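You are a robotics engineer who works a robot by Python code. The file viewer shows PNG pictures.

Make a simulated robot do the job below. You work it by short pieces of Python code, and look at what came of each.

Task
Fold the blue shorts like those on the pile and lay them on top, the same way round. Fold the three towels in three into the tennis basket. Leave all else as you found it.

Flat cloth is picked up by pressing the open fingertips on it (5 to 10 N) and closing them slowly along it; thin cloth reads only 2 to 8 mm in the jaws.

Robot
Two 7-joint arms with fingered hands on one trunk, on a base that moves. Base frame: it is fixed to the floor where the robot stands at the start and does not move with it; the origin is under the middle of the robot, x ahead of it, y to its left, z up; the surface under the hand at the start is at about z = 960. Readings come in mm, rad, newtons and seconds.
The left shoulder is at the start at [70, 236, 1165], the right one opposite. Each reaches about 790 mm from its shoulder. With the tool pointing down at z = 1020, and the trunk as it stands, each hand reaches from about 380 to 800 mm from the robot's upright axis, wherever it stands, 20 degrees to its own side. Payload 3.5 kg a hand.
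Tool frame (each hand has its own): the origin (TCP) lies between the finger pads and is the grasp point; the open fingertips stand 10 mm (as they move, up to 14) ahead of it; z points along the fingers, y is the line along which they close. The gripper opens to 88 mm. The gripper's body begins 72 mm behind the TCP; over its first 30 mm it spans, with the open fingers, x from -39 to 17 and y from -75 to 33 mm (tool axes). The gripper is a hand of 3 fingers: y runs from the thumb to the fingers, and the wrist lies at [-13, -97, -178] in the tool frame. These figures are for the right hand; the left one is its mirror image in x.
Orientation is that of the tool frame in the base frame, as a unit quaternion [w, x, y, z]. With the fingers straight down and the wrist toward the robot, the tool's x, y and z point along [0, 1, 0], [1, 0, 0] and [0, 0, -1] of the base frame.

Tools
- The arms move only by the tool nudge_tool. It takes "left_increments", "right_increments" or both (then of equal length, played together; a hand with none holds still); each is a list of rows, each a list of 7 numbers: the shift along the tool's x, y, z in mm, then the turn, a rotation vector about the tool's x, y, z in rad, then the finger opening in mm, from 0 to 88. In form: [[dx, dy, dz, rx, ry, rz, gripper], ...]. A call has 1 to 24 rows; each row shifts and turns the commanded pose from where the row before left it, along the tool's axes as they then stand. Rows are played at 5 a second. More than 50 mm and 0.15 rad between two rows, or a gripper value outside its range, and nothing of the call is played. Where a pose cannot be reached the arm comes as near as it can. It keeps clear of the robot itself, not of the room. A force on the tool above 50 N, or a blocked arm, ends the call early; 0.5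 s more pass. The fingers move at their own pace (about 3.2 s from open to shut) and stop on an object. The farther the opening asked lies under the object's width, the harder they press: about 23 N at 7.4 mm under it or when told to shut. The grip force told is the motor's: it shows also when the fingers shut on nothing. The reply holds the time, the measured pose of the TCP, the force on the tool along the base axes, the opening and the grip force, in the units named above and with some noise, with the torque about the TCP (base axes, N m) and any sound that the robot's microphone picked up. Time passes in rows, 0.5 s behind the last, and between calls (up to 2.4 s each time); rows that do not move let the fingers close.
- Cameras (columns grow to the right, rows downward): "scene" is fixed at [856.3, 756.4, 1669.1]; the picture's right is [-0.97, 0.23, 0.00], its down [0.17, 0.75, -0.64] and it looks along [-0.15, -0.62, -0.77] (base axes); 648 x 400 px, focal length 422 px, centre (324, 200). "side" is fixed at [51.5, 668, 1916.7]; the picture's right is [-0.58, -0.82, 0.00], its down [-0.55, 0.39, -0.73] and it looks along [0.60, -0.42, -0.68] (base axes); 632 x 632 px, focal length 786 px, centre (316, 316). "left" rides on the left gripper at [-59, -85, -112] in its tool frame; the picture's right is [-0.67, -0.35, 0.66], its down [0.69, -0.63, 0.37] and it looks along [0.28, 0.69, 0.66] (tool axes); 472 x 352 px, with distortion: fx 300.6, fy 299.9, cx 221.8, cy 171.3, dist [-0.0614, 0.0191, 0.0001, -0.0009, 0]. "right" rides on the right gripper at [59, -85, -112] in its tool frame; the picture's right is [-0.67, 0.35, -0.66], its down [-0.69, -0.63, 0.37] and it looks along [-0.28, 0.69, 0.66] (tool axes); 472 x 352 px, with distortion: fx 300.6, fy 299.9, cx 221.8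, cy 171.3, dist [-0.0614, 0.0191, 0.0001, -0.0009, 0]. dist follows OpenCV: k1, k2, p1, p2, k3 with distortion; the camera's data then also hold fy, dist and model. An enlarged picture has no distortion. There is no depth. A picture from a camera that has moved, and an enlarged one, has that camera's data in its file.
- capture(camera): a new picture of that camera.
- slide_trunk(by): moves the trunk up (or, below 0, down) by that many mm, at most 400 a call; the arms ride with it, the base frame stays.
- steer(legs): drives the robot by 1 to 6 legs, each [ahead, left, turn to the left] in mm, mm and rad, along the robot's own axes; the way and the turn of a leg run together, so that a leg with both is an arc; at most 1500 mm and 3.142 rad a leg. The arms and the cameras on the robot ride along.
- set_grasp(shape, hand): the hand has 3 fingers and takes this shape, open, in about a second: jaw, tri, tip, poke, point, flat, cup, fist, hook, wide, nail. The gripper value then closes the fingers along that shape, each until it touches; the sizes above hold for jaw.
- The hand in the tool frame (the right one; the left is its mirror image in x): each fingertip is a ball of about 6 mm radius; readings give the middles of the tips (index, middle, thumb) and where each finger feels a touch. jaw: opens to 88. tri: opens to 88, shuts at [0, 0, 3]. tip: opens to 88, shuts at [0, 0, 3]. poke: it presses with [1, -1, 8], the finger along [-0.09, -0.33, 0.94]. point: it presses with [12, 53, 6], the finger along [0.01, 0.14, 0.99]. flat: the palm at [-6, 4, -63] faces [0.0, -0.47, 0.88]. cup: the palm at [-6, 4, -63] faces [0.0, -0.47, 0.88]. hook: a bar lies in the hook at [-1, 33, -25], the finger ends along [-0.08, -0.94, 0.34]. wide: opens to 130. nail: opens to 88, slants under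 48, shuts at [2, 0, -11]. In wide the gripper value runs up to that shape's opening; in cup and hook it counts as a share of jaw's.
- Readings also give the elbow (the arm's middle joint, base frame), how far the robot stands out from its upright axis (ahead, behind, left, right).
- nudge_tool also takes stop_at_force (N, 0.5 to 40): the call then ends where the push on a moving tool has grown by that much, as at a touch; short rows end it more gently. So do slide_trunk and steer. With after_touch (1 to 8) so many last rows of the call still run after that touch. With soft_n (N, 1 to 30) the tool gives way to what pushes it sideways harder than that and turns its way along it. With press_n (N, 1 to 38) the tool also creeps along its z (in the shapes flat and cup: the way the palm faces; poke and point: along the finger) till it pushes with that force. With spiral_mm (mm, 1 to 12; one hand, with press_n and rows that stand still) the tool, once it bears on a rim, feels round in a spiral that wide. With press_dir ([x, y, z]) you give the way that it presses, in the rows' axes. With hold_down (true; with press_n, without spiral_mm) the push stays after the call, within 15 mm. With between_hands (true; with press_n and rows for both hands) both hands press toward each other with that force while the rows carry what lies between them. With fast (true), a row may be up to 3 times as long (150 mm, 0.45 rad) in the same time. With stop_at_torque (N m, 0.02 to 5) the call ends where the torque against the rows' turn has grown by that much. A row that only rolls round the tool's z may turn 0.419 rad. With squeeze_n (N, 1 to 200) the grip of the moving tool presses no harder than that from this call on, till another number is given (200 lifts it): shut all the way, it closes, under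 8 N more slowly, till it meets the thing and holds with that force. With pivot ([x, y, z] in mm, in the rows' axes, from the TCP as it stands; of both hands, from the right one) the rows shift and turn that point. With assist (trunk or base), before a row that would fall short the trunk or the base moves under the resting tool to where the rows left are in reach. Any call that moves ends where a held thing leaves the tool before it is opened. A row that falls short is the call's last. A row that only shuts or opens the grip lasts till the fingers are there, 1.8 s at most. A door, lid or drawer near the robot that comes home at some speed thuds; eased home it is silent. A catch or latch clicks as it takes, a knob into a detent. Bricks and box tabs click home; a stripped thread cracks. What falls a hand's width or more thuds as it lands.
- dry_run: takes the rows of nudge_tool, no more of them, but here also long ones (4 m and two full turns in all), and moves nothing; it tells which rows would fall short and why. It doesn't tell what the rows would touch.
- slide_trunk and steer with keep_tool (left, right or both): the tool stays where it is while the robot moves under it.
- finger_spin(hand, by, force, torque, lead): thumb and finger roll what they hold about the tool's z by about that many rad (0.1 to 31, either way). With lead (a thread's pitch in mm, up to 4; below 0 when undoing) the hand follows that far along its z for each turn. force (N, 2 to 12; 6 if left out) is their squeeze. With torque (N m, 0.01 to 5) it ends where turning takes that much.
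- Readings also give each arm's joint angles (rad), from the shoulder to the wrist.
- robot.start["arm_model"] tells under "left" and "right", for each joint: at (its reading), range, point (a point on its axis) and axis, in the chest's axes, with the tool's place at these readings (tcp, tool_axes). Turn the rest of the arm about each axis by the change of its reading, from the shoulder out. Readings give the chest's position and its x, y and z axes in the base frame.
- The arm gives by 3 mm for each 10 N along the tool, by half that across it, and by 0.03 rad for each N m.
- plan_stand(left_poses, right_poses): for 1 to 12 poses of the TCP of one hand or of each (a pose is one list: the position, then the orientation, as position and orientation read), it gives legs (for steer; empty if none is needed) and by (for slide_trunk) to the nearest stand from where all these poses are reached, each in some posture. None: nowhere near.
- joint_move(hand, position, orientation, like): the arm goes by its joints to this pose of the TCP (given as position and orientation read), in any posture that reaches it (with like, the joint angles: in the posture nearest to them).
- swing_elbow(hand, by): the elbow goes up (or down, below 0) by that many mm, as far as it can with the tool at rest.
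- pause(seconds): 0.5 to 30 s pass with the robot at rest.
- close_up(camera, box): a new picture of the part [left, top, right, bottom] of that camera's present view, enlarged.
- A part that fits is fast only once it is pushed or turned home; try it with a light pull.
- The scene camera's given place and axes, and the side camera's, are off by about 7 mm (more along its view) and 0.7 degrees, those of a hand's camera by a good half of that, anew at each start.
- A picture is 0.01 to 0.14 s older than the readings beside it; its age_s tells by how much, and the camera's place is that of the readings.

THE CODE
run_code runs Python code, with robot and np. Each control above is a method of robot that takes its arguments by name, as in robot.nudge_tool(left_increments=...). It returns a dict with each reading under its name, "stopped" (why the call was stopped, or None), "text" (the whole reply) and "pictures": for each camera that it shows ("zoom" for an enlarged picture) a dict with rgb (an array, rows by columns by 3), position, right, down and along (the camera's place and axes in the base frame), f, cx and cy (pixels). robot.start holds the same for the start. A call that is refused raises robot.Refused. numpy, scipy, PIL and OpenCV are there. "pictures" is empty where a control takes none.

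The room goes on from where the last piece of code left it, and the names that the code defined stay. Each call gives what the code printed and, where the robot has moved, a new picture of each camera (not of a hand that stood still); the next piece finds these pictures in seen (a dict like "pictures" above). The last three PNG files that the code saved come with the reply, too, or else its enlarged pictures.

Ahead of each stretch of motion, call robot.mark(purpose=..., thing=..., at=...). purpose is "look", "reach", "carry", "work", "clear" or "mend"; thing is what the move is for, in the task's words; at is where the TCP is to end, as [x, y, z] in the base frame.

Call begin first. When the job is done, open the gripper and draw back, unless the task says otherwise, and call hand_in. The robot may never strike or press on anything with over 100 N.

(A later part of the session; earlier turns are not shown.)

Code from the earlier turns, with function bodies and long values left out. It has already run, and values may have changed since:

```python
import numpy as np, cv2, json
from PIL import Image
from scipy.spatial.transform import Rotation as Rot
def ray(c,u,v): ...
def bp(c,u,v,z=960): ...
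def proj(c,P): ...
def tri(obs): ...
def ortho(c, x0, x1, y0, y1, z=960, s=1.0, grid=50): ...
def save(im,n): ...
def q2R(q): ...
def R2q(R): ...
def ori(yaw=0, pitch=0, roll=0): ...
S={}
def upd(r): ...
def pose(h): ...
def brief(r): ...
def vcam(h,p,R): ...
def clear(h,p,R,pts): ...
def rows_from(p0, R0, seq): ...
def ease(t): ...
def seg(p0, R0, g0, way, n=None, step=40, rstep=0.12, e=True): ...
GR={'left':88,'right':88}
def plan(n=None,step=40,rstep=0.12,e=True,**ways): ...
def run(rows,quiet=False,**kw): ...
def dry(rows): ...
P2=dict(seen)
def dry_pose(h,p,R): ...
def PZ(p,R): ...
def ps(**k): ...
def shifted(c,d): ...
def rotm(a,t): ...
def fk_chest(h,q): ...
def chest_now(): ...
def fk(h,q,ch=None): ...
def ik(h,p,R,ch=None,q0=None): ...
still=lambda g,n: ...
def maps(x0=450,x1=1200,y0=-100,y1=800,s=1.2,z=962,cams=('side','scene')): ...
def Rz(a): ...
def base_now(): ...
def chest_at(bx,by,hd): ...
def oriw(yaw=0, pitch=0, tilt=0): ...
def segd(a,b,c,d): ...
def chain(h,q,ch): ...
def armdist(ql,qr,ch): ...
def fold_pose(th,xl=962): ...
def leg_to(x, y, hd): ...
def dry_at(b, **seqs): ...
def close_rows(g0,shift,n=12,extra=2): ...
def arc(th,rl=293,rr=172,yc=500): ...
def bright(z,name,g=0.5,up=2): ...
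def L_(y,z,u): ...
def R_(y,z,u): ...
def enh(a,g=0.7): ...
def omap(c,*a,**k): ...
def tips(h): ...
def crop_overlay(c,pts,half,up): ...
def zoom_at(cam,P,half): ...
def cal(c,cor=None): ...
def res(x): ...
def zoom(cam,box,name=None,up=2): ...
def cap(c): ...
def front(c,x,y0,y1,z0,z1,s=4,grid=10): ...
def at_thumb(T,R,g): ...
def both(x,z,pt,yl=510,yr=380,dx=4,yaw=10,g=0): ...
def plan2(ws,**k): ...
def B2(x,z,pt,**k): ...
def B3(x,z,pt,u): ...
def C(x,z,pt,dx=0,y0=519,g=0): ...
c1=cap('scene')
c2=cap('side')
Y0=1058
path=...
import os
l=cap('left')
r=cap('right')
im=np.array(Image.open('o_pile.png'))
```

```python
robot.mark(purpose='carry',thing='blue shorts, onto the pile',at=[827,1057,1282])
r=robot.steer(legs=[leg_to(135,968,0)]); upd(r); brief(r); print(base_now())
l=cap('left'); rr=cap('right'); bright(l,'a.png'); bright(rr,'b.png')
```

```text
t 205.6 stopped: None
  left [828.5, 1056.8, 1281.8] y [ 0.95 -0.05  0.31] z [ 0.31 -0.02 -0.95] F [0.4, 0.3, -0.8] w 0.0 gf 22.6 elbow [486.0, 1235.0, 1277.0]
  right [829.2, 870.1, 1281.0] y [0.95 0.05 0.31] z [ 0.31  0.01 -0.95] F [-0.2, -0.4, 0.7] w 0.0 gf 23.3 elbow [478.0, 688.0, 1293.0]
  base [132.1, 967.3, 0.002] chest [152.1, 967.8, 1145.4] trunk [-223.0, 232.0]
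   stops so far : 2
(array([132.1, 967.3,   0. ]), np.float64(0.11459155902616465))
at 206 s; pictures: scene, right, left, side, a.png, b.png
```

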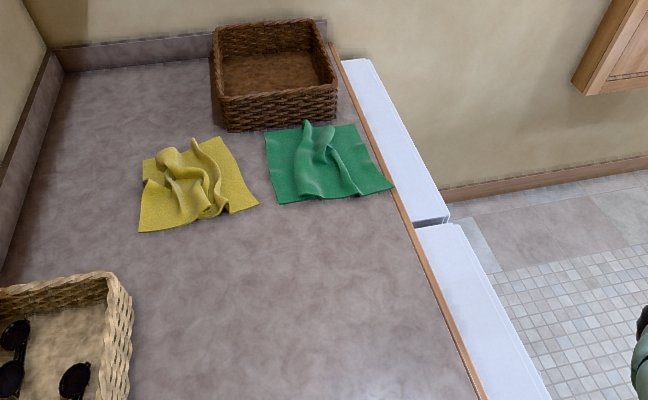

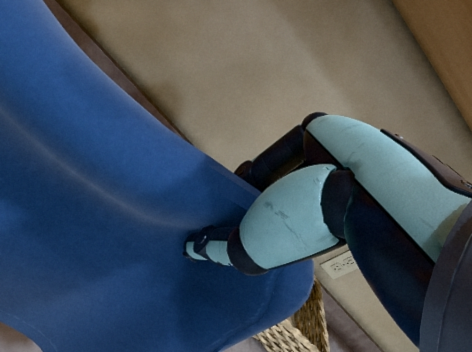

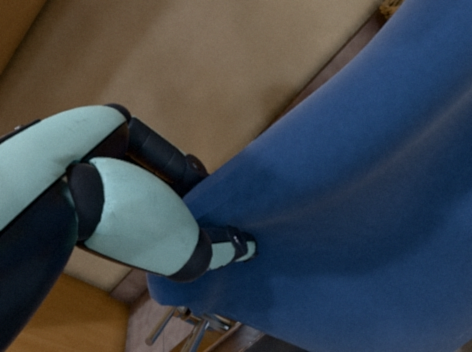

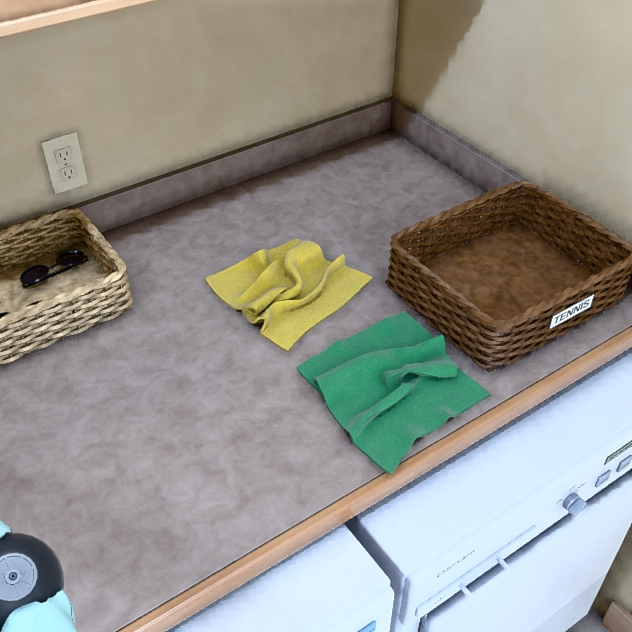

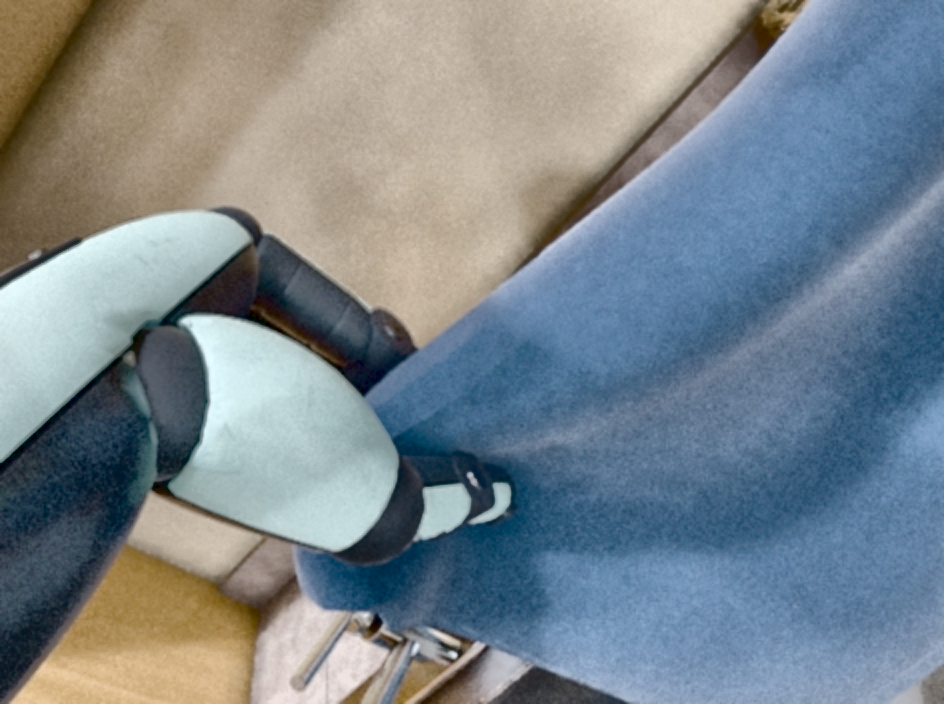

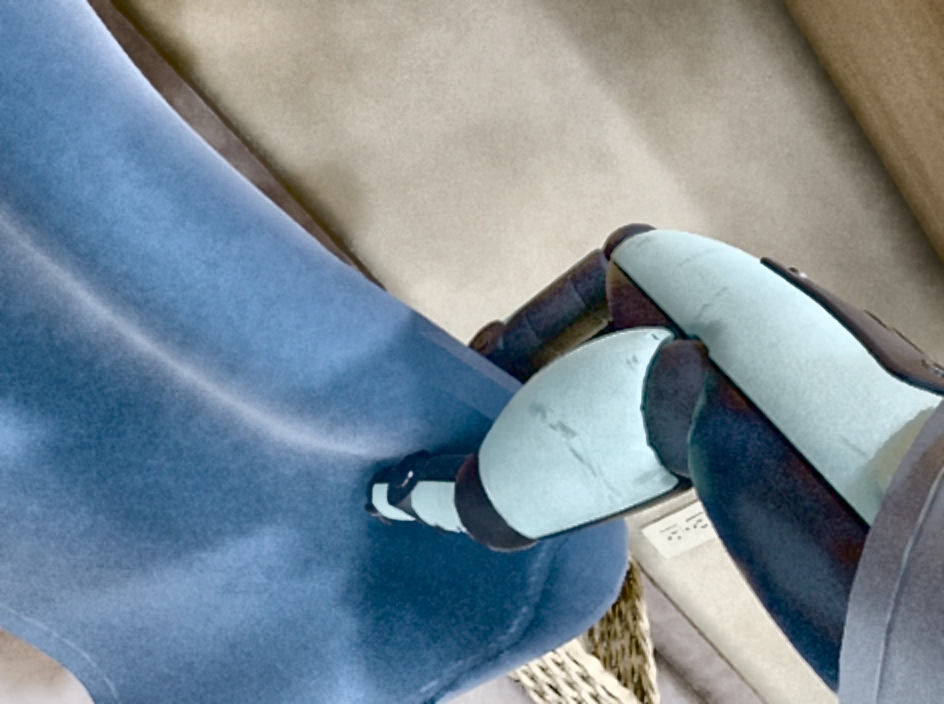

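```python
Y0=1057
path=[C(868,1262,21,y0=Y0),C(882,1236,23,y0=Y0),C(845,1205,25,y0=Y0),C(805,1163,28,y0=Y0),C(745,1133,35,y0=Y0),C(692,1095,44,y0=Y0),C(650,1045,52,y0=Y0),C(624,1013,55,y0=Y0)]
rows=plan2(path,step=26)
d=dry(rows); print(len(rows['left_increments']))
print(d['text'][:600])
for h in ('left','right'):
    ch=chest_now(); q=np.array(S[h+'_joint angles'])
```

```text
every row is in reach
left fingertips at the last pose, as now bent (base frame): [[630.0, 1050.0, 1013.0], [630.0, 1066.0, 1013.0], [621.0, 1057.0, 1002.0]]
right fingertips at the last pose, as now bent (base frame): [[629.0, 873.0, 1013.0], [630.0, 858.0, 1014.0], [620.0, 867.0, 1000.0]]
21
every row is in reach
left fingertips at the last pose, as now bent (base frame): [[630.0, 1050.0, 1013.0], [630.0, 1066.0, 1013.0], [621.0, 1057.0, 1002.0]]
right fingertips at the last pose, as now bent (base frame): [[629.0, 873.0, 1013.0], [630.0, 858.0, 1014.0], [620.0, 867.0, 1000.0]]
at 209 s; pictures: scene, side
```

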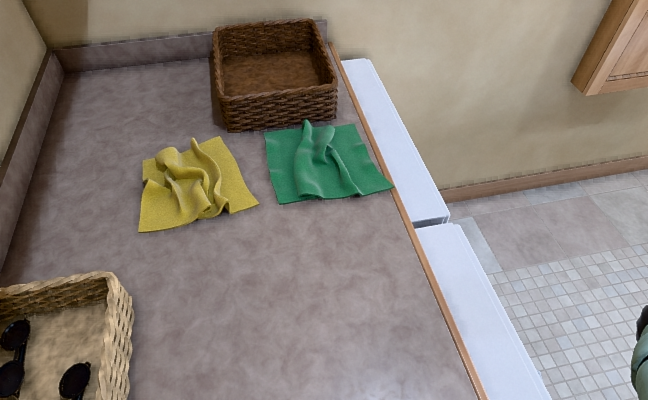

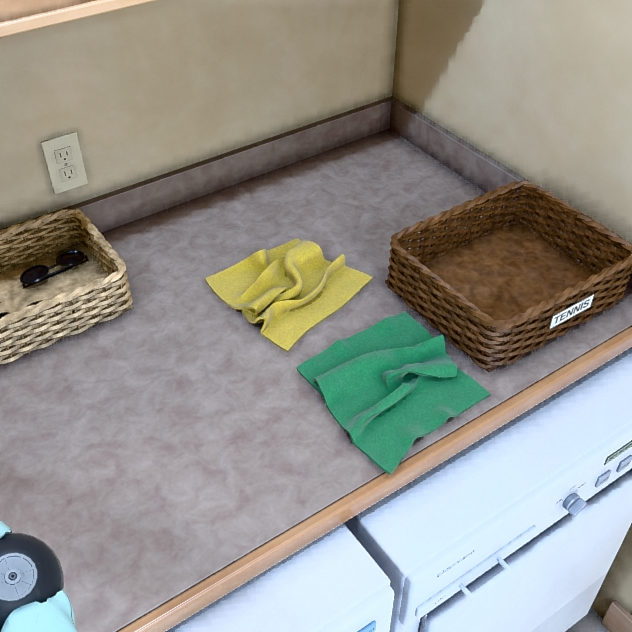

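```python
robot.mark(purpose='carry',thing='blue shorts, onto the pile',at=[624,1057,1013])
r=run(rows)
print(tips('left'),tips('right'))
l=cap('left'); rr=cap('right'); bright(l,'a.png'); bright(rr,'b.png')
```

```text
t 214.6 stopped: None
  left [623.3, 1056.5, 1013.1] y [ 0.57 -0.03  0.82] z [ 0.82 -0.04 -0.57] F [2.2, 0.0, -0.1] w 0.0 gf 23.1 elbow [443.0, 1366.0, 1055.0]
  right [624.2, 867.0, 1012.6] y [0.58 0.03 0.82] z [ 0.82  0.04 -0.58] F [0.2, 0.6, 3.8] w 0.0 gf 23.3 elbow [450.0, 563.0, 1088.0]
  base [132.1, 967.3, 0.002] chest [149.7, 966.8, 1145.7] trunk [-223.0, 232.0]
   left joints allow a turn about the tool's z of : [2.269, -1.571]
   right joints allow a turn about the tool's z of : [1.571, -2.094]
   stops so far : 2
[[ 627.9849123  1049.83851104 1014.68624134]
 [ 629.88323148 1065.66233657 1013.61249565]
 [ 620.00726672 1056.99866095 1002.11049388]] [[ 629.03865273  871.34595605 1013.69549337]
 [ 631.54956712  856.85421754 1012.91138637]
 [ 620.41357408  867.02482926 1000.46235763]]
at 215 s; pictures: scene, right, left, side, a.png, b.png
```

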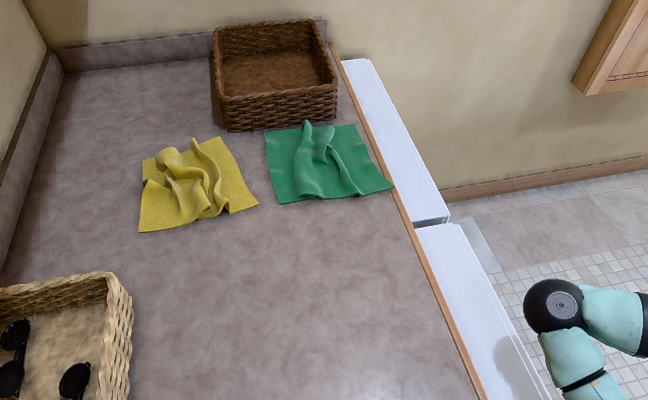

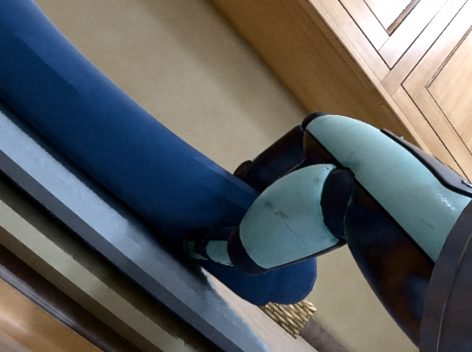

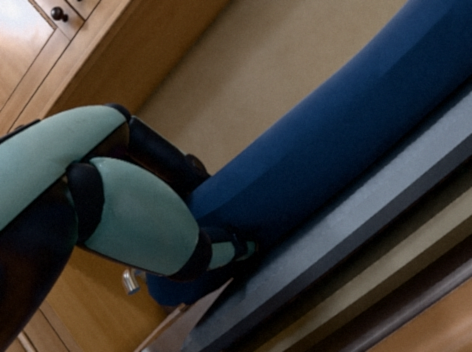

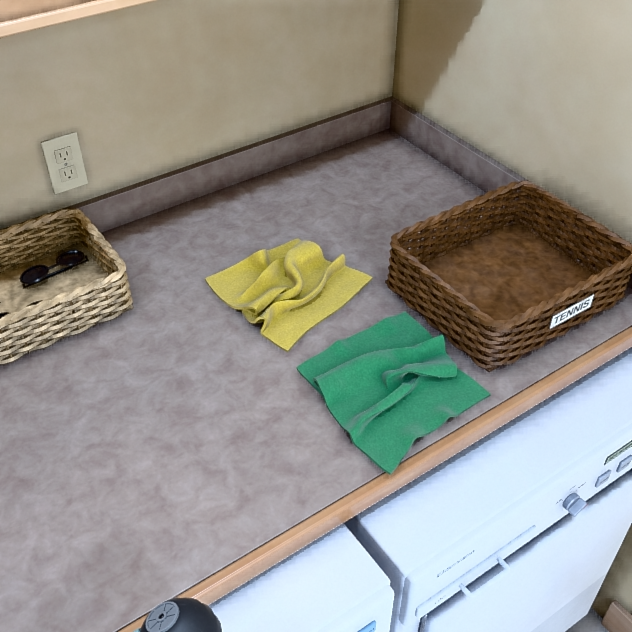

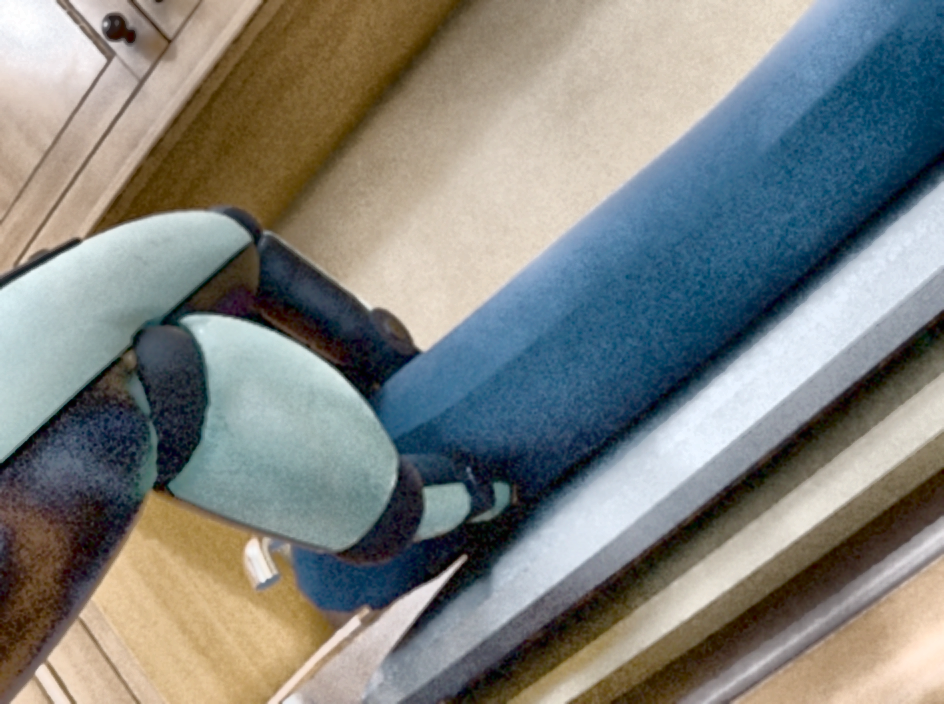

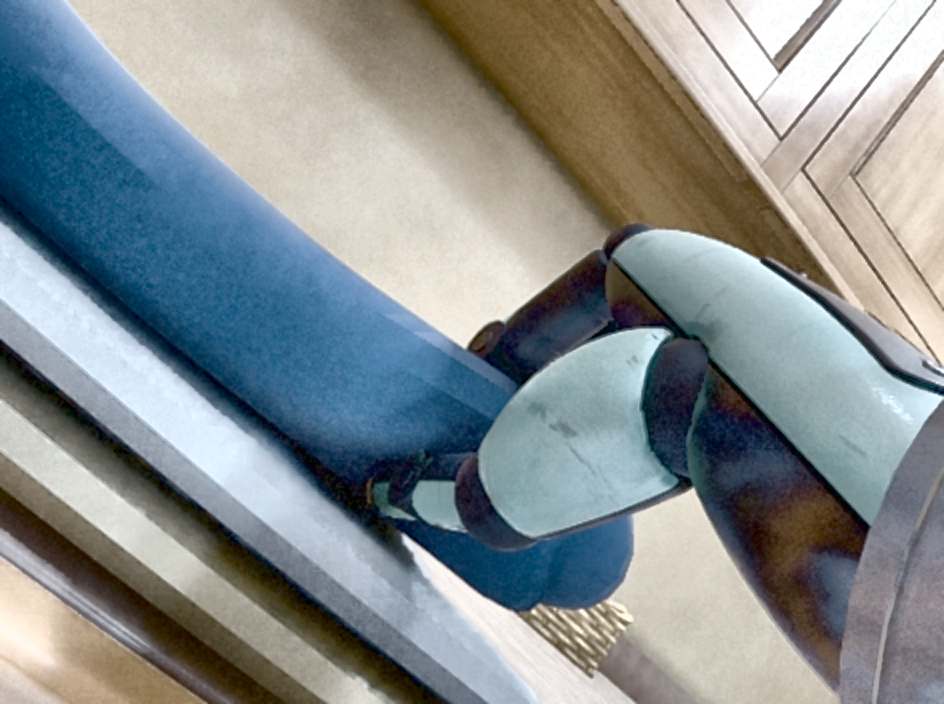

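```python
def bpx(c,u,v,x):
    a=bp(c,u,v,0.); o=np.array(c['position']); 
    b=bp(c,u,v,2000.); d=b-a
    return a+d*(x-a[0])/d[0]
a=front(l,590,880,1150,930,1070); b=front(rr,590,760,1030,930,1070)
save(a,'a.png'); save(b,'b.png')
```

```text
at 215 s; pictures: a.png, b.png
```

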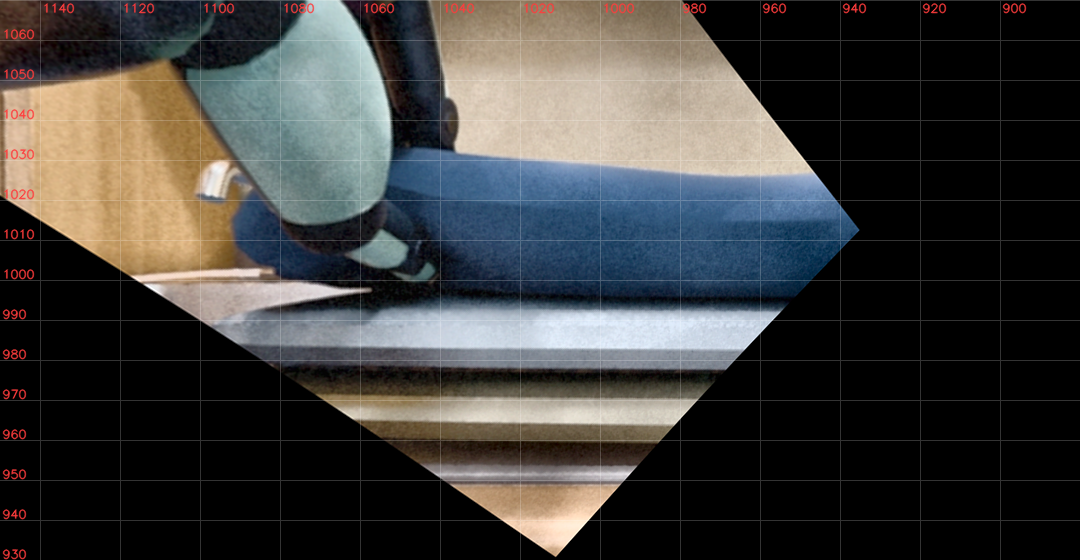

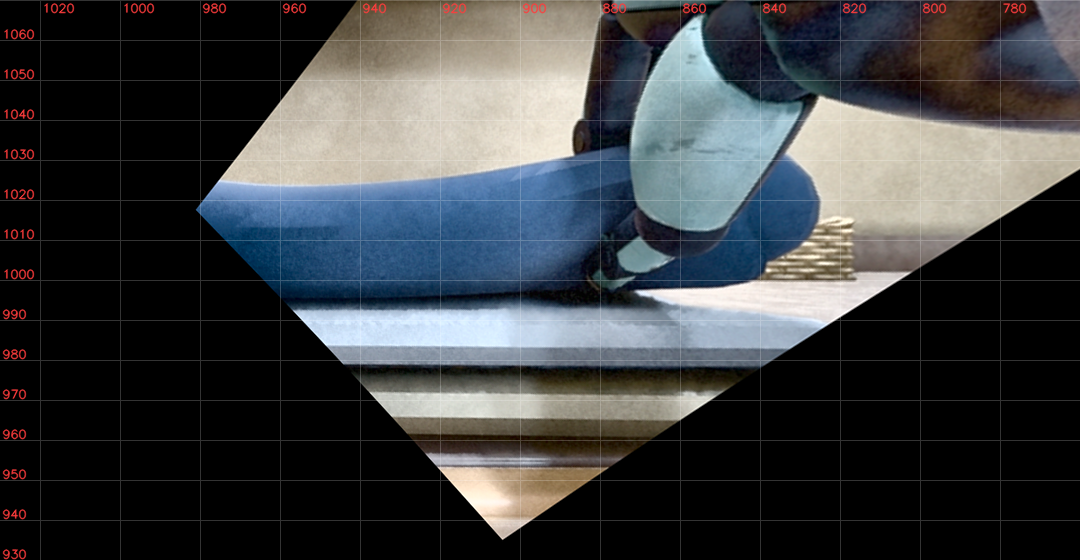

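```python
robot.mark(purpose='clear',thing='blue shorts',at=[600,1057,1230])
rows={}
for h,yaw,T in (('left',-3,np.array([620,1057,1001.])),('right',3,np.array([620,867,1000.5]))):
    R=ori(yaw,55); seq=[]
    for i,g in enumerate([10,15,21,26,32,37,43,48,54,56,56]):
        dx=[0,0,0,0,0,-4,-12,-24,-38,-54,-72][i]
        seq.append(at_thumb(T+[dx,0,0],R,g))
    p1=seq[-1][0]
    seq+=seg(p1,R,56,[([556,T[1],1090],ori(yaw,42),56),([575,T[1],1180],ori(yaw,15),56),([610,T[1],1235],ori(yaw,-3),56)],step=40,rstep=0.125,e=True)
    rows[h+'_increments']=rows_from(*pose(h),seq)
print(len(rows['left_increments']),len(rows['right_increments']))
d=dry(rows)
if 'every row' in d['text']:
    r=run(rows)
    l=cap('left'); rr=cap('right'); bright(l,'a.png',0.7); bright(rr,'b.png',0.7)
```

```text
22 22
left hand would fall short: row 11, 12, 13, 14, 15, 16, 17, 18, 19, 20, 21, 22 (row 11: joint 4 at its end (1 is at the shoulder); short by 17.0 mm and 0.0 rad; another posture of the arm reaches the last pose; with assist the robot looks for a place from which the rows are in reach)
right hand would fall short: row 11, 12, 13, 14, 15, 16, 17, 18, 19, 20, 21, 22 (row 11: the arm would meet the robot's body; short by 9.0 mm and 0.0 rad; another posture of the arm reaches the last pose; with assist the robot looks for a place from which the rows are in reach)
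left fingertips at the last pose, as now bent (base frame): [[614.0, 1051.0, 1230.0], [614.0, 1067.0, 1230.0], [599.0, 1057.0, 1232.0]]
right fingertips at the last pose, as now bent (base frame): [[612.0, 873.0, 1231.0], [613.0, 858.0, 1230.0], [597.0, 867.0, 1231.0]]
at 215 s; pictures: scene, side
```

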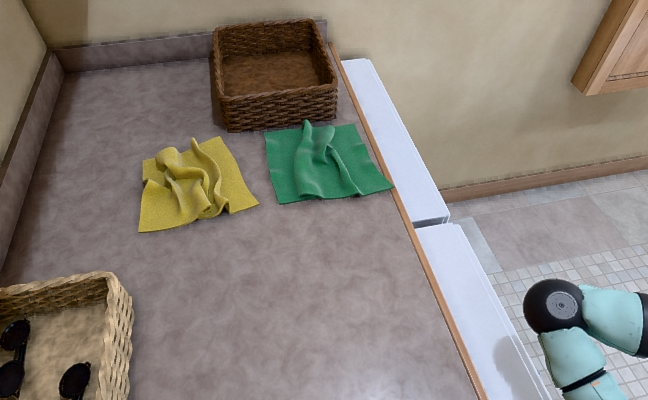

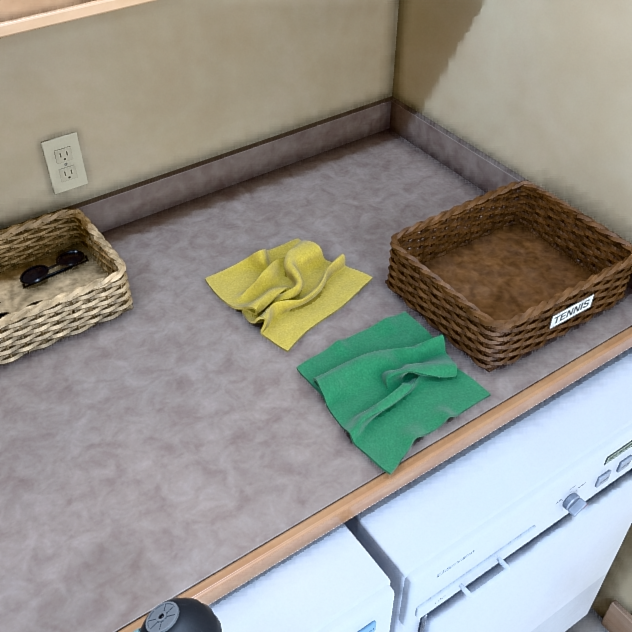

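```python
rows={}
for h,yaw,T in (('left',-3,np.array([620,1057,1001.])),('right',3,np.array([620,867,1000.5]))):
    seq=[]
    for g,dx,pt in zip([10,15,21,26,32,37,43,48,54,59,64,66],[0,0,0,0,0,-4,-12,-22,-34,-46,-56,-62],[55,55,55,55,55,55,54,53,50,46,41,36]):
        seq.append(at_thumb(T+[dx,0,0],ori(yaw,pt),g))
    p1,R1,_=seq[-1]
    seq+=seg(p1,R1,66,[([585,T[1],1080],ori(yaw,26),62),([595,T[1],1170],ori(yaw,8),56),([620,T[1],1235],ori(yaw,-3),56)],step=40,rstep=0.125,e=True)
    rows[h+'_increments']=rows_from(*pose(h),seq)
print(len(rows['left_increments']),len(rows['right_increments']),p1)
d=dry(rows)
if 'every row' in d['text']:
    r=run(rows)
    l=cap('left'); rr=cap('right'); bright(l,'a.png',0.7); bright(rr,'b.png',0.7)
```

```text
20 20 [ 588.3344629   868.58976184 1025.04165883]
every row is in reach
left fingertips at the last pose, as now bent (base frame): [[624.0, 1051.0, 1230.0], [624.0, 1067.0, 1230.0], [609.0, 1058.0, 1232.0]]
right fingertips at the last pose, as now bent (base frame): [[622.0, 873.0, 1231.0], [623.0, 858.0, 1230.0], [606.0, 867.0, 1232.0]]
t 217.6 stopped: stopped in row 13 (right hand): the arm was blocked; the commanded pose is now the measured one
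  left [592.5, 1056.0, 1027.4] y [ 0.74 -0.04  0.68] z [ 0.67 -0.04 -0.74] F [0.1, 1.5, 0.3] w 61.4 gf 0.0 elbow [444.0, 1358.0, 1043.0]
  right [593.1, 871.1, 1029.9] y [0.74 0.05 0.68] z [ 0.68  0.04 -0.74] F [-1.4, 0.9, 1.6] w 64.4 gf 0.1 elbow [407.0, 588.0, 972.0]
  base [132.1, 967.3, 0.002] chest [149.4, 967.0, 1145.0] trunk [-222.0, 232.0]
   left joints allow a turn about the tool's z of : [0.0, -1.222]
   right joints allow a turn about the tool's z of : [1.222, 0.0]
   the right forearm leant on something, up to 78 N : 
   stops so far : 3
   stopped in row 13 (right hand) : the arm was blocked; the commanded pose is now the measured one
at 218 s; pictures: scene, right, left, side, a.png, b.png
```

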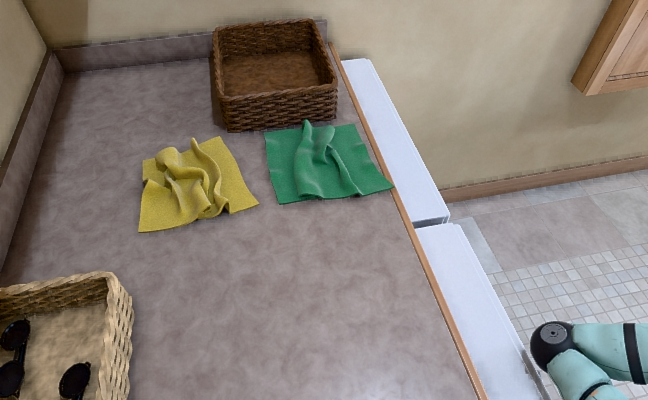

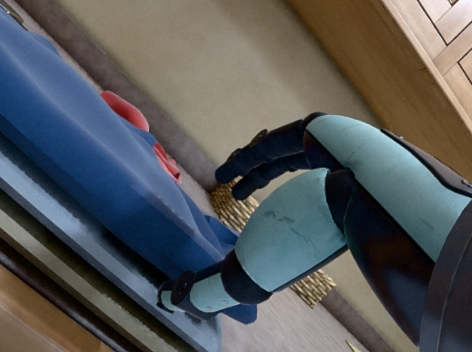

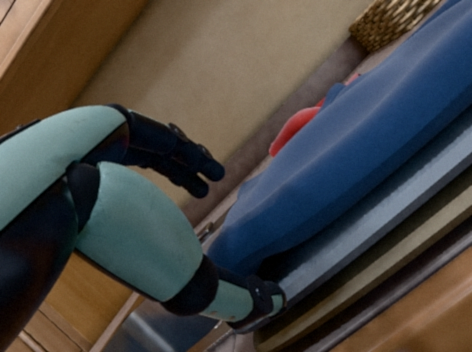

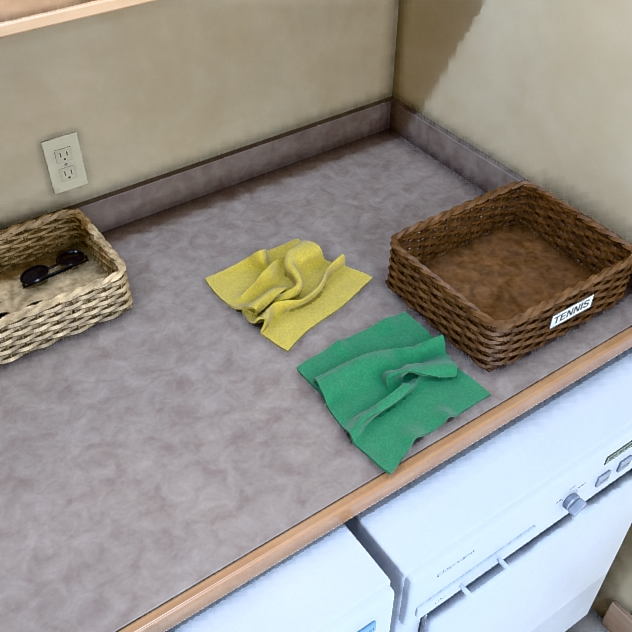

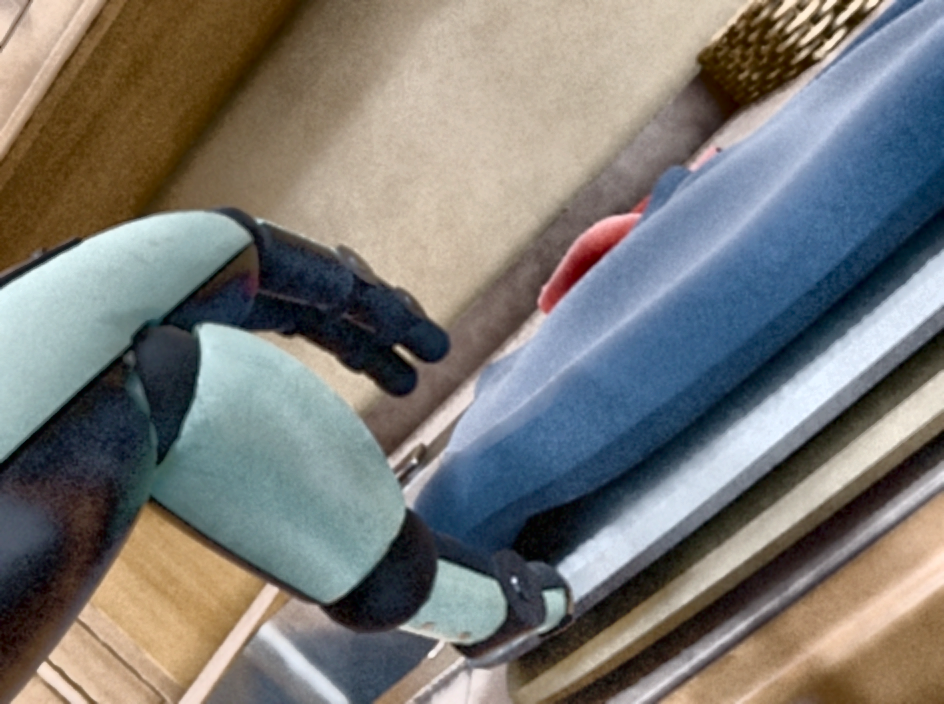

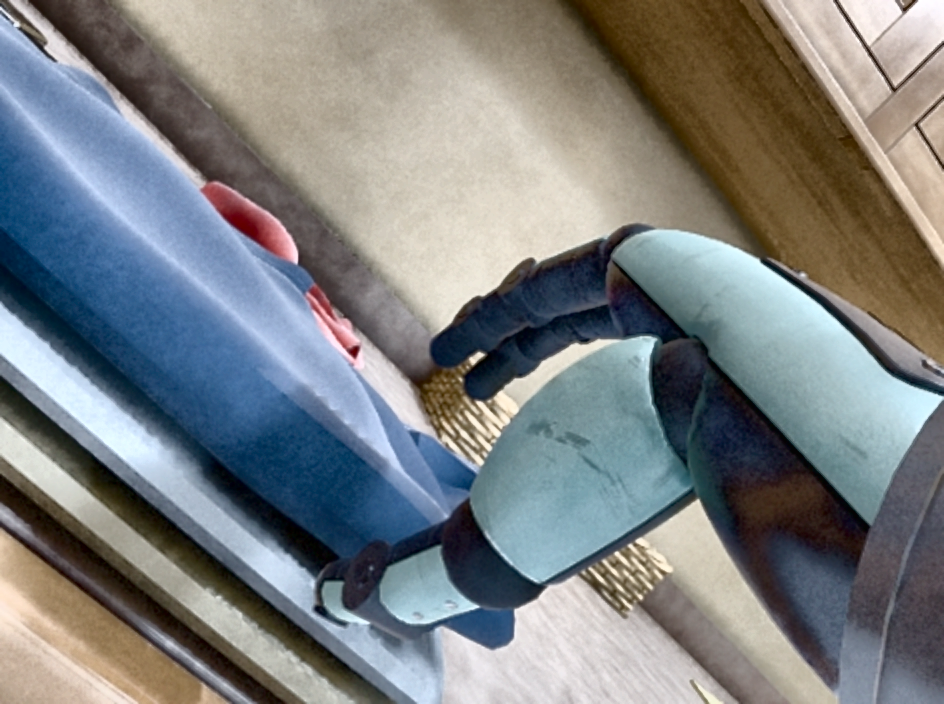

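```python
print(r['text'][:3000])
for h in ('left','right'):
    q=np.array(S[h+'_joint angles']); p,R,pts=fk(h,q); print(h,q,p.round(),pts.round())
```

```text
t: 217.6
left_position: [592.5, 1056.0, 1027.4]
left_orientation: [0.263, 0.677, 0.641, 0.249]
left_wrist_force: [0.1, 1.5, 0.3]
left_moment: [-0.08, 0.03, -0.04]
left_grip_width: 61.4
left_grip_force: 0.0
left_shape: jaw
left_fingertips: [[-4.6, 37.5, 2.9], [8.6, 37.8, 3.3], [-0.5, -38.5, 2.0]]
left_joint angles: [1.101, 0.817, -1.087, 2.513, 0.663, -2.265, 2.211]
left_elbow: [444.0, 1358.0, 1043.0]
right_position: [593.1, 871.1, 1029.9]
right_orientation: [0.25, 0.638, 0.679, 0.263]
right_wrist_force: [-1.4, 0.9, 1.6]
right_moment: [-0.13, 0.23, -0.16]
right_grip_width: 64.4
right_grip_force: 0.1
right_shape: jaw
right_fingertips: [[5.0, 37.3, 3.2], [-9.5, 38.5, 2.4], [-0.4, -39.0, 2.3]]
right_joint angles: [0.843, 0.681, -0.833, 2.517, 0.475, -2.122, 1.822]
right_elbow: [407.0, 588.0, 972.0]
left joints allow a turn about the tool's z of: [0.0, -1.222]
right joints allow a turn about the tool's z of: [1.222, 0.0]
the right forearm leant on something, up to 78 N
trunk travel left (down, up): [-222.0, 232.0]
robot x, y, heading: [132.1, 967.3, 0.002]
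stands out: [500.0, 250.0, 460.0, 450.0]
chest position: [149.4, 967.0, 1145.0]
chest axes: [[0.9893, -0.0007, -0.1457], [0.0007, 1.0, -0.0001], [0.1457, 0.0, 0.9893]]
stops so far: 3
stopped in row 13 (right hand): the arm was blocked; the commanded pose is now the measured one
left [ 1.101  0.817 -1.087  2.513  0.663 -2.265  2.211] [ 590. 1055. 1030.] [[ 186. 1139. 1141.]
 [ 205. 1203. 1148.]
 [ 271. 1257. 1118.]
 [ 443. 1357. 1044.]
 [ 447. 1262. 1055.]
 [ 399. 1078. 1096.]
 [ 453. 1075. 1086.]]
right [ 0.843  0.681 -0.833  2.517  0.475 -2.122  1.822] [ 590.  870. 1032.] [[ 185.  793. 1141.]
 [ 201.  728. 1145.]
 [ 257.  679. 1093.]
 [ 406.  587.  972.]
 [ 421.  676. 1005.]
 [ 399.  846. 1097.]
 [ 453.  849. 1087.]]
at 218 s; pictures: none, as the robot has not moved
```

```python
robot.mark(purpose='mend',thing='right elbow off the dryer, hands clear of the blue shorts',at=[593,871,1140])
r=robot.slide_trunk(by=110); upd(r); brief(r)
GR['left']=64; GR['right']=64
print(S['left_joint angles'],S['right_joint angles'])
l=cap('left'); rr=cap('right'); bright(l,'a.png',0.7); bright(rr,'b.png',0.7)
```

```text
t 219.5 stopped: None
  left [593.4, 1056.4, 1136.4] y [ 0.74 -0.04  0.68] z [ 0.67 -0.04 -0.74] F [0.7, 0.9, -1.5] w 62.1 gf 0.1 elbow [297.0, 1239.0, 988.0]
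  right [593.3, 871.9, 1139.3] y [0.73 0.05 0.68] z [ 0.68  0.04 -0.74] F [-0.6, 0.3, 3.1] w 65.1 gf 0.0 elbow [273.0, 733.0, 976.0]
  base [132.1, 967.3, 0.002] chest [117.0, 967.0, 1257.3] trunk [-332.0, 122.0]
   the right forearm leant on something, up to 6 N : 
   stops so far : 3
[0.419, 0.19, -0.513, 2.368, 0.11, -1.689, 1.056] [0.344, 0.044, -0.422, 2.377, 0.075, -1.593, 0.826]
at 219 s; pictures: scene, right, left, side, a.png, b.png
```

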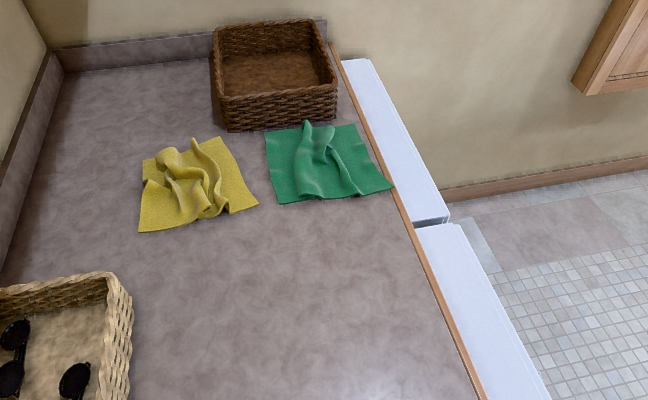

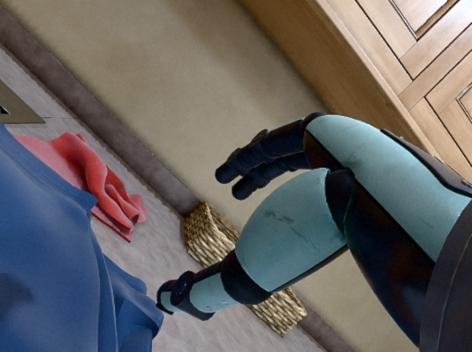

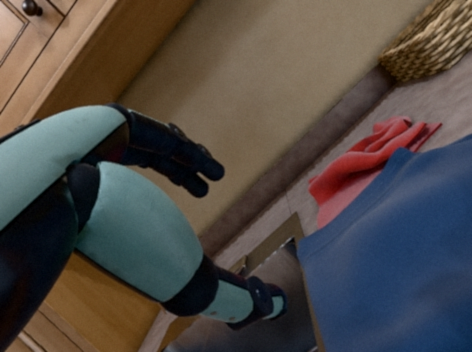

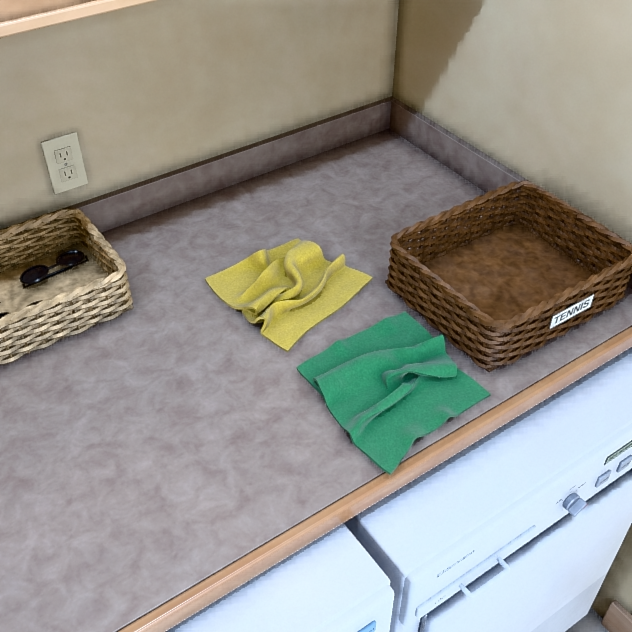

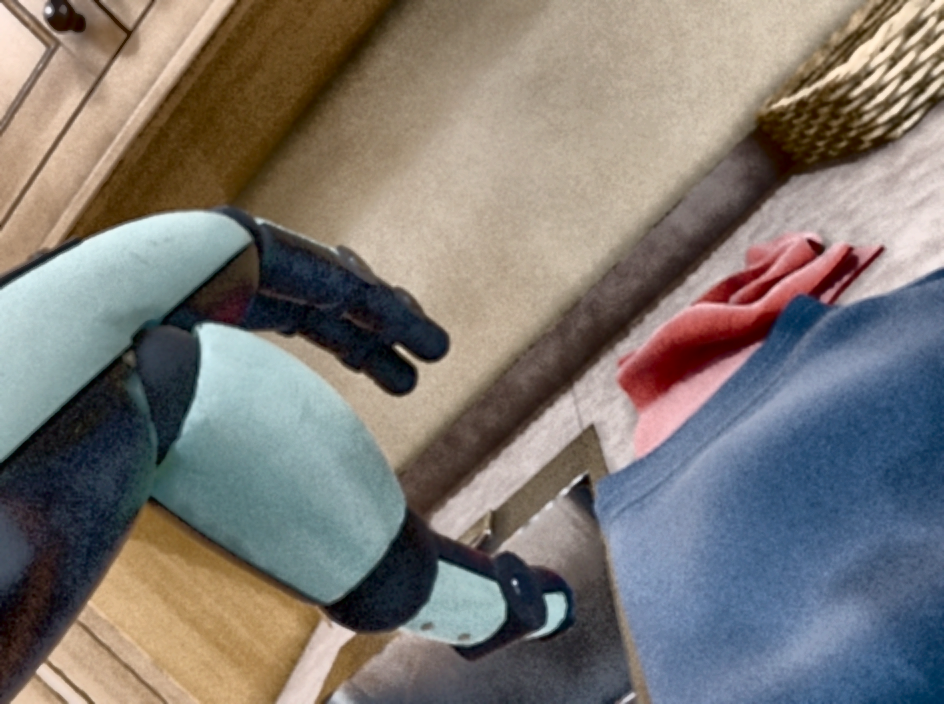

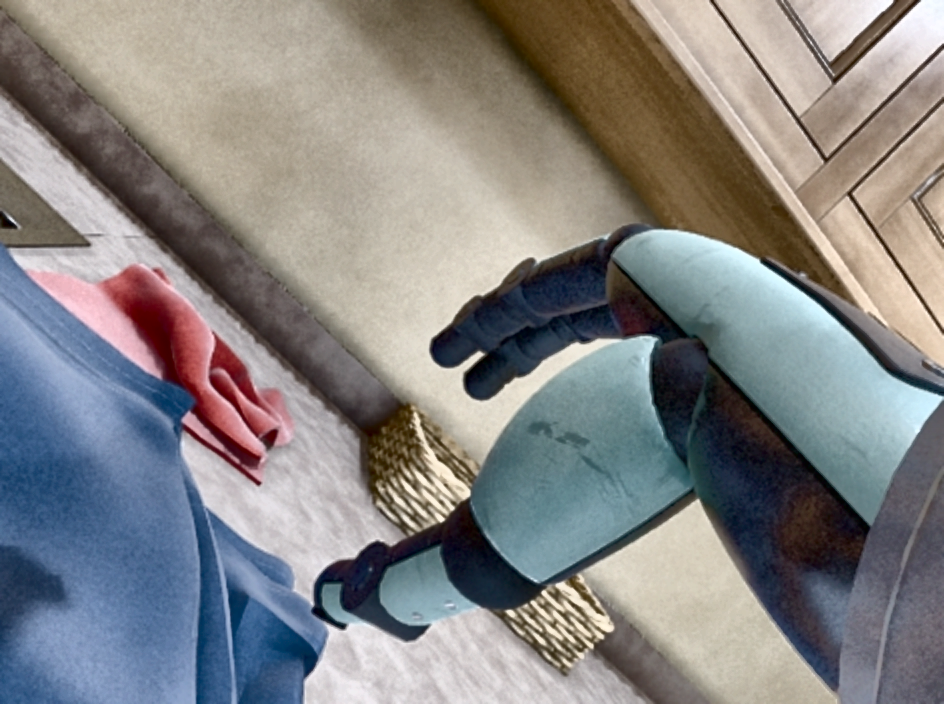

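```python
def sim(rows,ch=None,every=1):
    out={}
    for k,rs in rows.items():
        h=k.split('_')[0]; p,R=pose(h); q=np.array(S[h+'_joint angles']); L=[]
        off=fk(h,q)[0]-p
        for w in rs:
            p=p+R@np.array(w[:3]); R=R@Rot.from_rotvec(w[3:6]).as_matrix()
            q,e=ik(h,p+off,R,ch,q); L.append((fk(h,q,ch)[2][3],q.copy(),e))
        out[h]=L
        print(h,'elbow:',[tuple(int(v) for v in a[0]) for a in L[::every]+[L[-1]]],'max q4 %.2f'%max(a[1][3] for a in L),'err %.1f'%max(a[2] for a in L),'q end',L[-1][1].round(2))
    return out
rows=plan(left=[([600,1060,1200],ori(-3,20),56),([630,1065,1250],ori(-3,-3),56)],right=[([600,865,1200],ori(3,20),56),([630,860,1250],ori(3,-3),56)],step=35,rstep=0.11)
o=sim(rows); d=dry(rows)
```

```text
left elbow: [(305, 1219, 991), (318, 1191, 999), (332, 1154, 1013), (346, 1113, 1035), (357, 1076, 1064), (376, 1065, 1091), (388, 1061, 1110), (398, 1057, 1129), (407, 1053, 1150), (414, 1049, 1169), (414, 1049, 1169)] max q4 2.37 err 31.6 q end [ 1.3  -0.35  0.42  1.73  0.65 -2.81  1.04]
right elbow: [(282, 752, 981), (297, 780, 993), (314, 814, 1011), (331, 849, 1038), (356, 859, 1065), (377, 865, 1092), (389, 870, 1111), (399, 874, 1130), (408, 878, 1151), (414, 883, 1171), (414, 883, 1171)] max q4 2.38 err 31.3 q end [ 1.31 -0.35  0.45  1.74  0.63 -2.81  1.  ]
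every row is in reach
left fingertips at the last pose, as now bent (base frame): [[668.0, 1057.0, 1246.0], [668.0, 1071.0, 1246.0], [591.0, 1066.0, 1251.0]]
right fingertips at the last pose, as now bent (base frame): [[667.0, 865.0, 1246.0], [668.0, 850.0, 1246.0], [590.0, 857.0, 1250.0]]
at 219 s; pictures: scene, side
```

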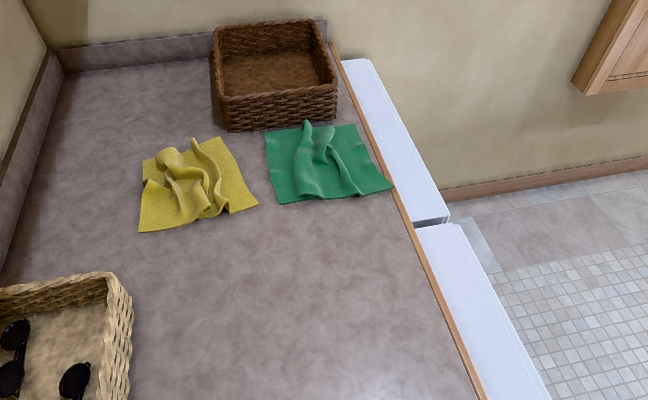

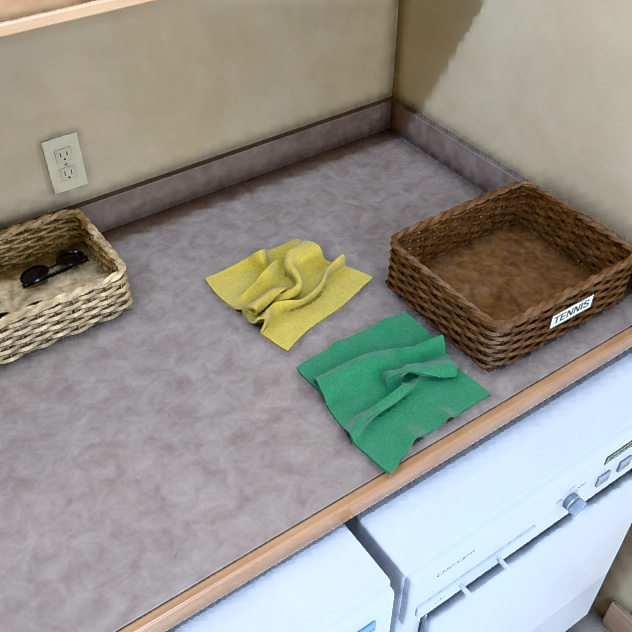

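```python
c=cal(P2['left'])
for uv in [(165,205),(145,510),(120,698),(180,632),(440,178)]:
    print(uv,bp(c,uv[0]/2,uv[1]/2,959).round())
def selfmotion(h,p,R,q,ch=None,n=40,sgn=1,st=0.08):
    out=[]; q=np.array(q,float); prev=None
    for i in range(n):
        J=np.zeros((6,7)); a,B_,pts=fk(h,q,ch)
        for j in range(7):
            dq=q.copy(); dq[j]+=1e-4; a2,B2_,_=fk(h,dq,ch); J[:3,j]=(a2-a)/1e-4; J[3:,j]=200*Rot.from_matrix(B2_@B_.T).as_rotvec()/1e-4
        nv=np.linalg.svd(J)[2][-1]
        if prev is None:
            if (fk(h,q+0.02*nv,ch)[2][3][2]-pts[3][2])*sgn<0: nv=-nv
        elif nv@prev<0: nv=-nv
        prev=nv; q,e=ik(h,p,R,ch,q+st*nv); out.append((fk(h,q,ch)[2][3],q.copy(),e))
    return out
for h in ('left','right'):
    q=np.array(S[h+'_joint angles']); p,R,_=fk(h,q)
    for a in selfmotion(h,p,R,q,n=36)[::4]: print(h,a[0].round(),a[1].round(2),round(a[2],1))
```

```text
(165, 205) [1700. 2034.  959.]
(145, 510) [ 847. 1754.  959.]
(120, 698) [ 583. 1714.  959.]
(180, 632) [ 654. 1577.  959.]
(440, 178) [1120. 1116.  959.]
left [ 302. 1249.  993.] [ 0.44  0.23 -0.53  2.37  0.13 -1.71  1.11] 0.0
left [ 328. 1286. 1018.] [ 0.53  0.38 -0.62  2.37  0.21 -1.81  1.33] 0.0
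left [ 352. 1318. 1050.] [ 0.64  0.52 -0.72  2.38  0.3  -1.89  1.54] 0.0
left [ 375. 1341. 1089.] [ 0.76  0.64 -0.84  2.39  0.4  -1.96  1.75] 0.0
left [ 394. 1357. 1131.] [ 0.9   0.75 -0.98  2.39  0.49 -2.02  1.96] 0.0
left [ 411. 1365. 1176.] [ 1.05  0.83 -1.14  2.4   0.57 -2.06  2.15] 0.0
left [ 424. 1365. 1221.] [ 1.22  0.89 -1.31  2.4   0.65 -2.08  2.34] 0.0
left [ 433. 1358. 1266.] [ 1.4   0.92 -1.5   2.4   0.71 -2.09  2.51] 0.0
left [ 439. 1343. 1311.] [ 1.59  0.91 -1.69  2.4   0.77 -2.08  2.67] 0.0
right [277. 721. 979.] [ 0.36  0.09 -0.44  2.38  0.09 -1.62  0.88] 0.0
right [303. 677. 995.] [ 0.44  0.25 -0.52  2.38  0.16 -1.71  1.1 ] 0.0
right [ 328.  639. 1021.] [ 0.54  0.41 -0.61  2.39  0.24 -1.8   1.32] 0.0
right [ 352.  607. 1054.] [ 0.64  0.55 -0.71  2.39  0.32 -1.88  1.54] 0.0
right [ 374.  583. 1094.] [ 0.76  0.68 -0.83  2.4   0.41 -1.94  1.75] 0.0
right [ 392.  568. 1137.] [ 0.9   0.78 -0.98  2.41  0.49 -1.99  1.95] 0.0
right [ 408.  560. 1182.] [ 1.06  0.87 -1.14  2.41  0.57 -2.03  2.14] 0.0
right [ 420.  561. 1228.] [ 1.23  0.92 -1.32  2.42  0.64 -2.05  2.32] 0.0
right [ 429.  568. 1272.] [ 1.42  0.95 -1.51  2.42  0.69 -2.05  2.49] 0.0
at 219 s; pictures: none, as the robot has not moved
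```

```python
robot.mark(purpose='mend',thing='elbows up, clear of the dryer and the counter',at=[593,871,1140])
r=robot.swing_elbow(hand='right',by=170); upd(r)
r=robot.swing_elbow(hand='left',by=160); upd(r); brief(r)
rows=plan(left=[([610,1060,1200],ori(-3,20),56),([640,1065,1250],ori(-3,-3),56)],right=[([610,865,1200],ori(3,20),56),([640,860,1250],ori(3,-3),56)],step=35,rstep=0.11)
o=sim(rows,every=2); d=dry(rows)
if 'every row' in d['text'] and all(min(a[0][2] for a in o[h])>1090 for h in o):
    robot.mark(purpose='reach',thing='red towel (seeing the pile on the way)',at=[640,1065,1250])
    r=run(rows)
    l=cap('left'); rr=cap('right'); P6={'left':l,'right':rr}
    save(omap(l,540,1200,720,1180,z=1000,s=1.6),'a.png'); save(omap(rr,540,1200,720,1180,z=1000,s=1.6),'b.png')
```

```text
t 222.3 stopped: None
  left [592.4, 1056.1, 1137.0] y [ 0.73 -0.04  0.68] z [ 0.68 -0.04 -0.73] F [0.2, -0.7, -2.1] w 62.1 gf 0.2 elbow [402.0, 1360.0, 1141.0]
  right [593.1, 871.0, 1140.5] y [0.73 0.05 0.68] z [ 0.68  0.04 -0.74] F [-0.4, 0.3, 1.6] w 65.1 gf 0.1 elbow [396.0, 567.0, 1140.0]
  base [132.1, 967.3, 0.002] chest [118.8, 966.9, 1256.4] trunk [-332.0, 122.0]
   stops so far : 3
left elbow: [(406, 1355, 1145), (422, 1345, 1167), (439, 1336, 1209), (449, 1327, 1249), (456, 1314, 1277), (458, 1308, 1285)] max q4 2.40 err 0.0 q end [ 1.46  0.74 -0.69  1.73  1.95 -2.35  1.89]
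right elbow: [(400, 569, 1144), (417, 579, 1166), (434, 587, 1208), (445, 597, 1248), (452, 610, 1276), (455, 616, 1285)] max q4 2.41 err 0.0 q end [ 1.46  0.76 -0.68  1.74  1.95 -2.34  1.87]
every row is in reach
left fingertips at the last pose, as now bent (base frame): [[679.0, 1057.0, 1245.0], [680.0, 1071.0, 1245.0], [603.0, 1066.0, 1250.0]]
right fingertips at the last pose, as now bent (base frame): [[677.0, 867.0, 1245.0], [678.0, 852.0, 1245.0], [601.0, 858.0, 1249.0]]
t 225.4 stopped: None
  left [642.2, 1063.6, 1249.5] y [ 1.   -0.05 -0.05] z [-0.05  0.01 -1.  ] F [-1.8, 0.8, 0.4] w 54.7 gf 0.0 elbow [461.0, 1304.0, 1279.0]
  right [640.5, 859.9, 1249.7] y [ 1.    0.05 -0.05] z [-0.05  0.   -1.  ] F [-0.9, -1.0, -1.0] w 57.0 gf 0.0 elbow [456.0, 618.0, 1281.0]
  base [132.1, 967.3, 0.002] chest [119.6, 966.8, 1257.6] trunk [-332.0, 122.0]
   left joints allow a turn about the tool's z of : [1.92, -1.396]
   right joints allow a turn about the tool's z of : [1.396, -1.92]
   stops so far : 3
at 225 s; pictures: scene, right, left, side, a.png, b.png
```

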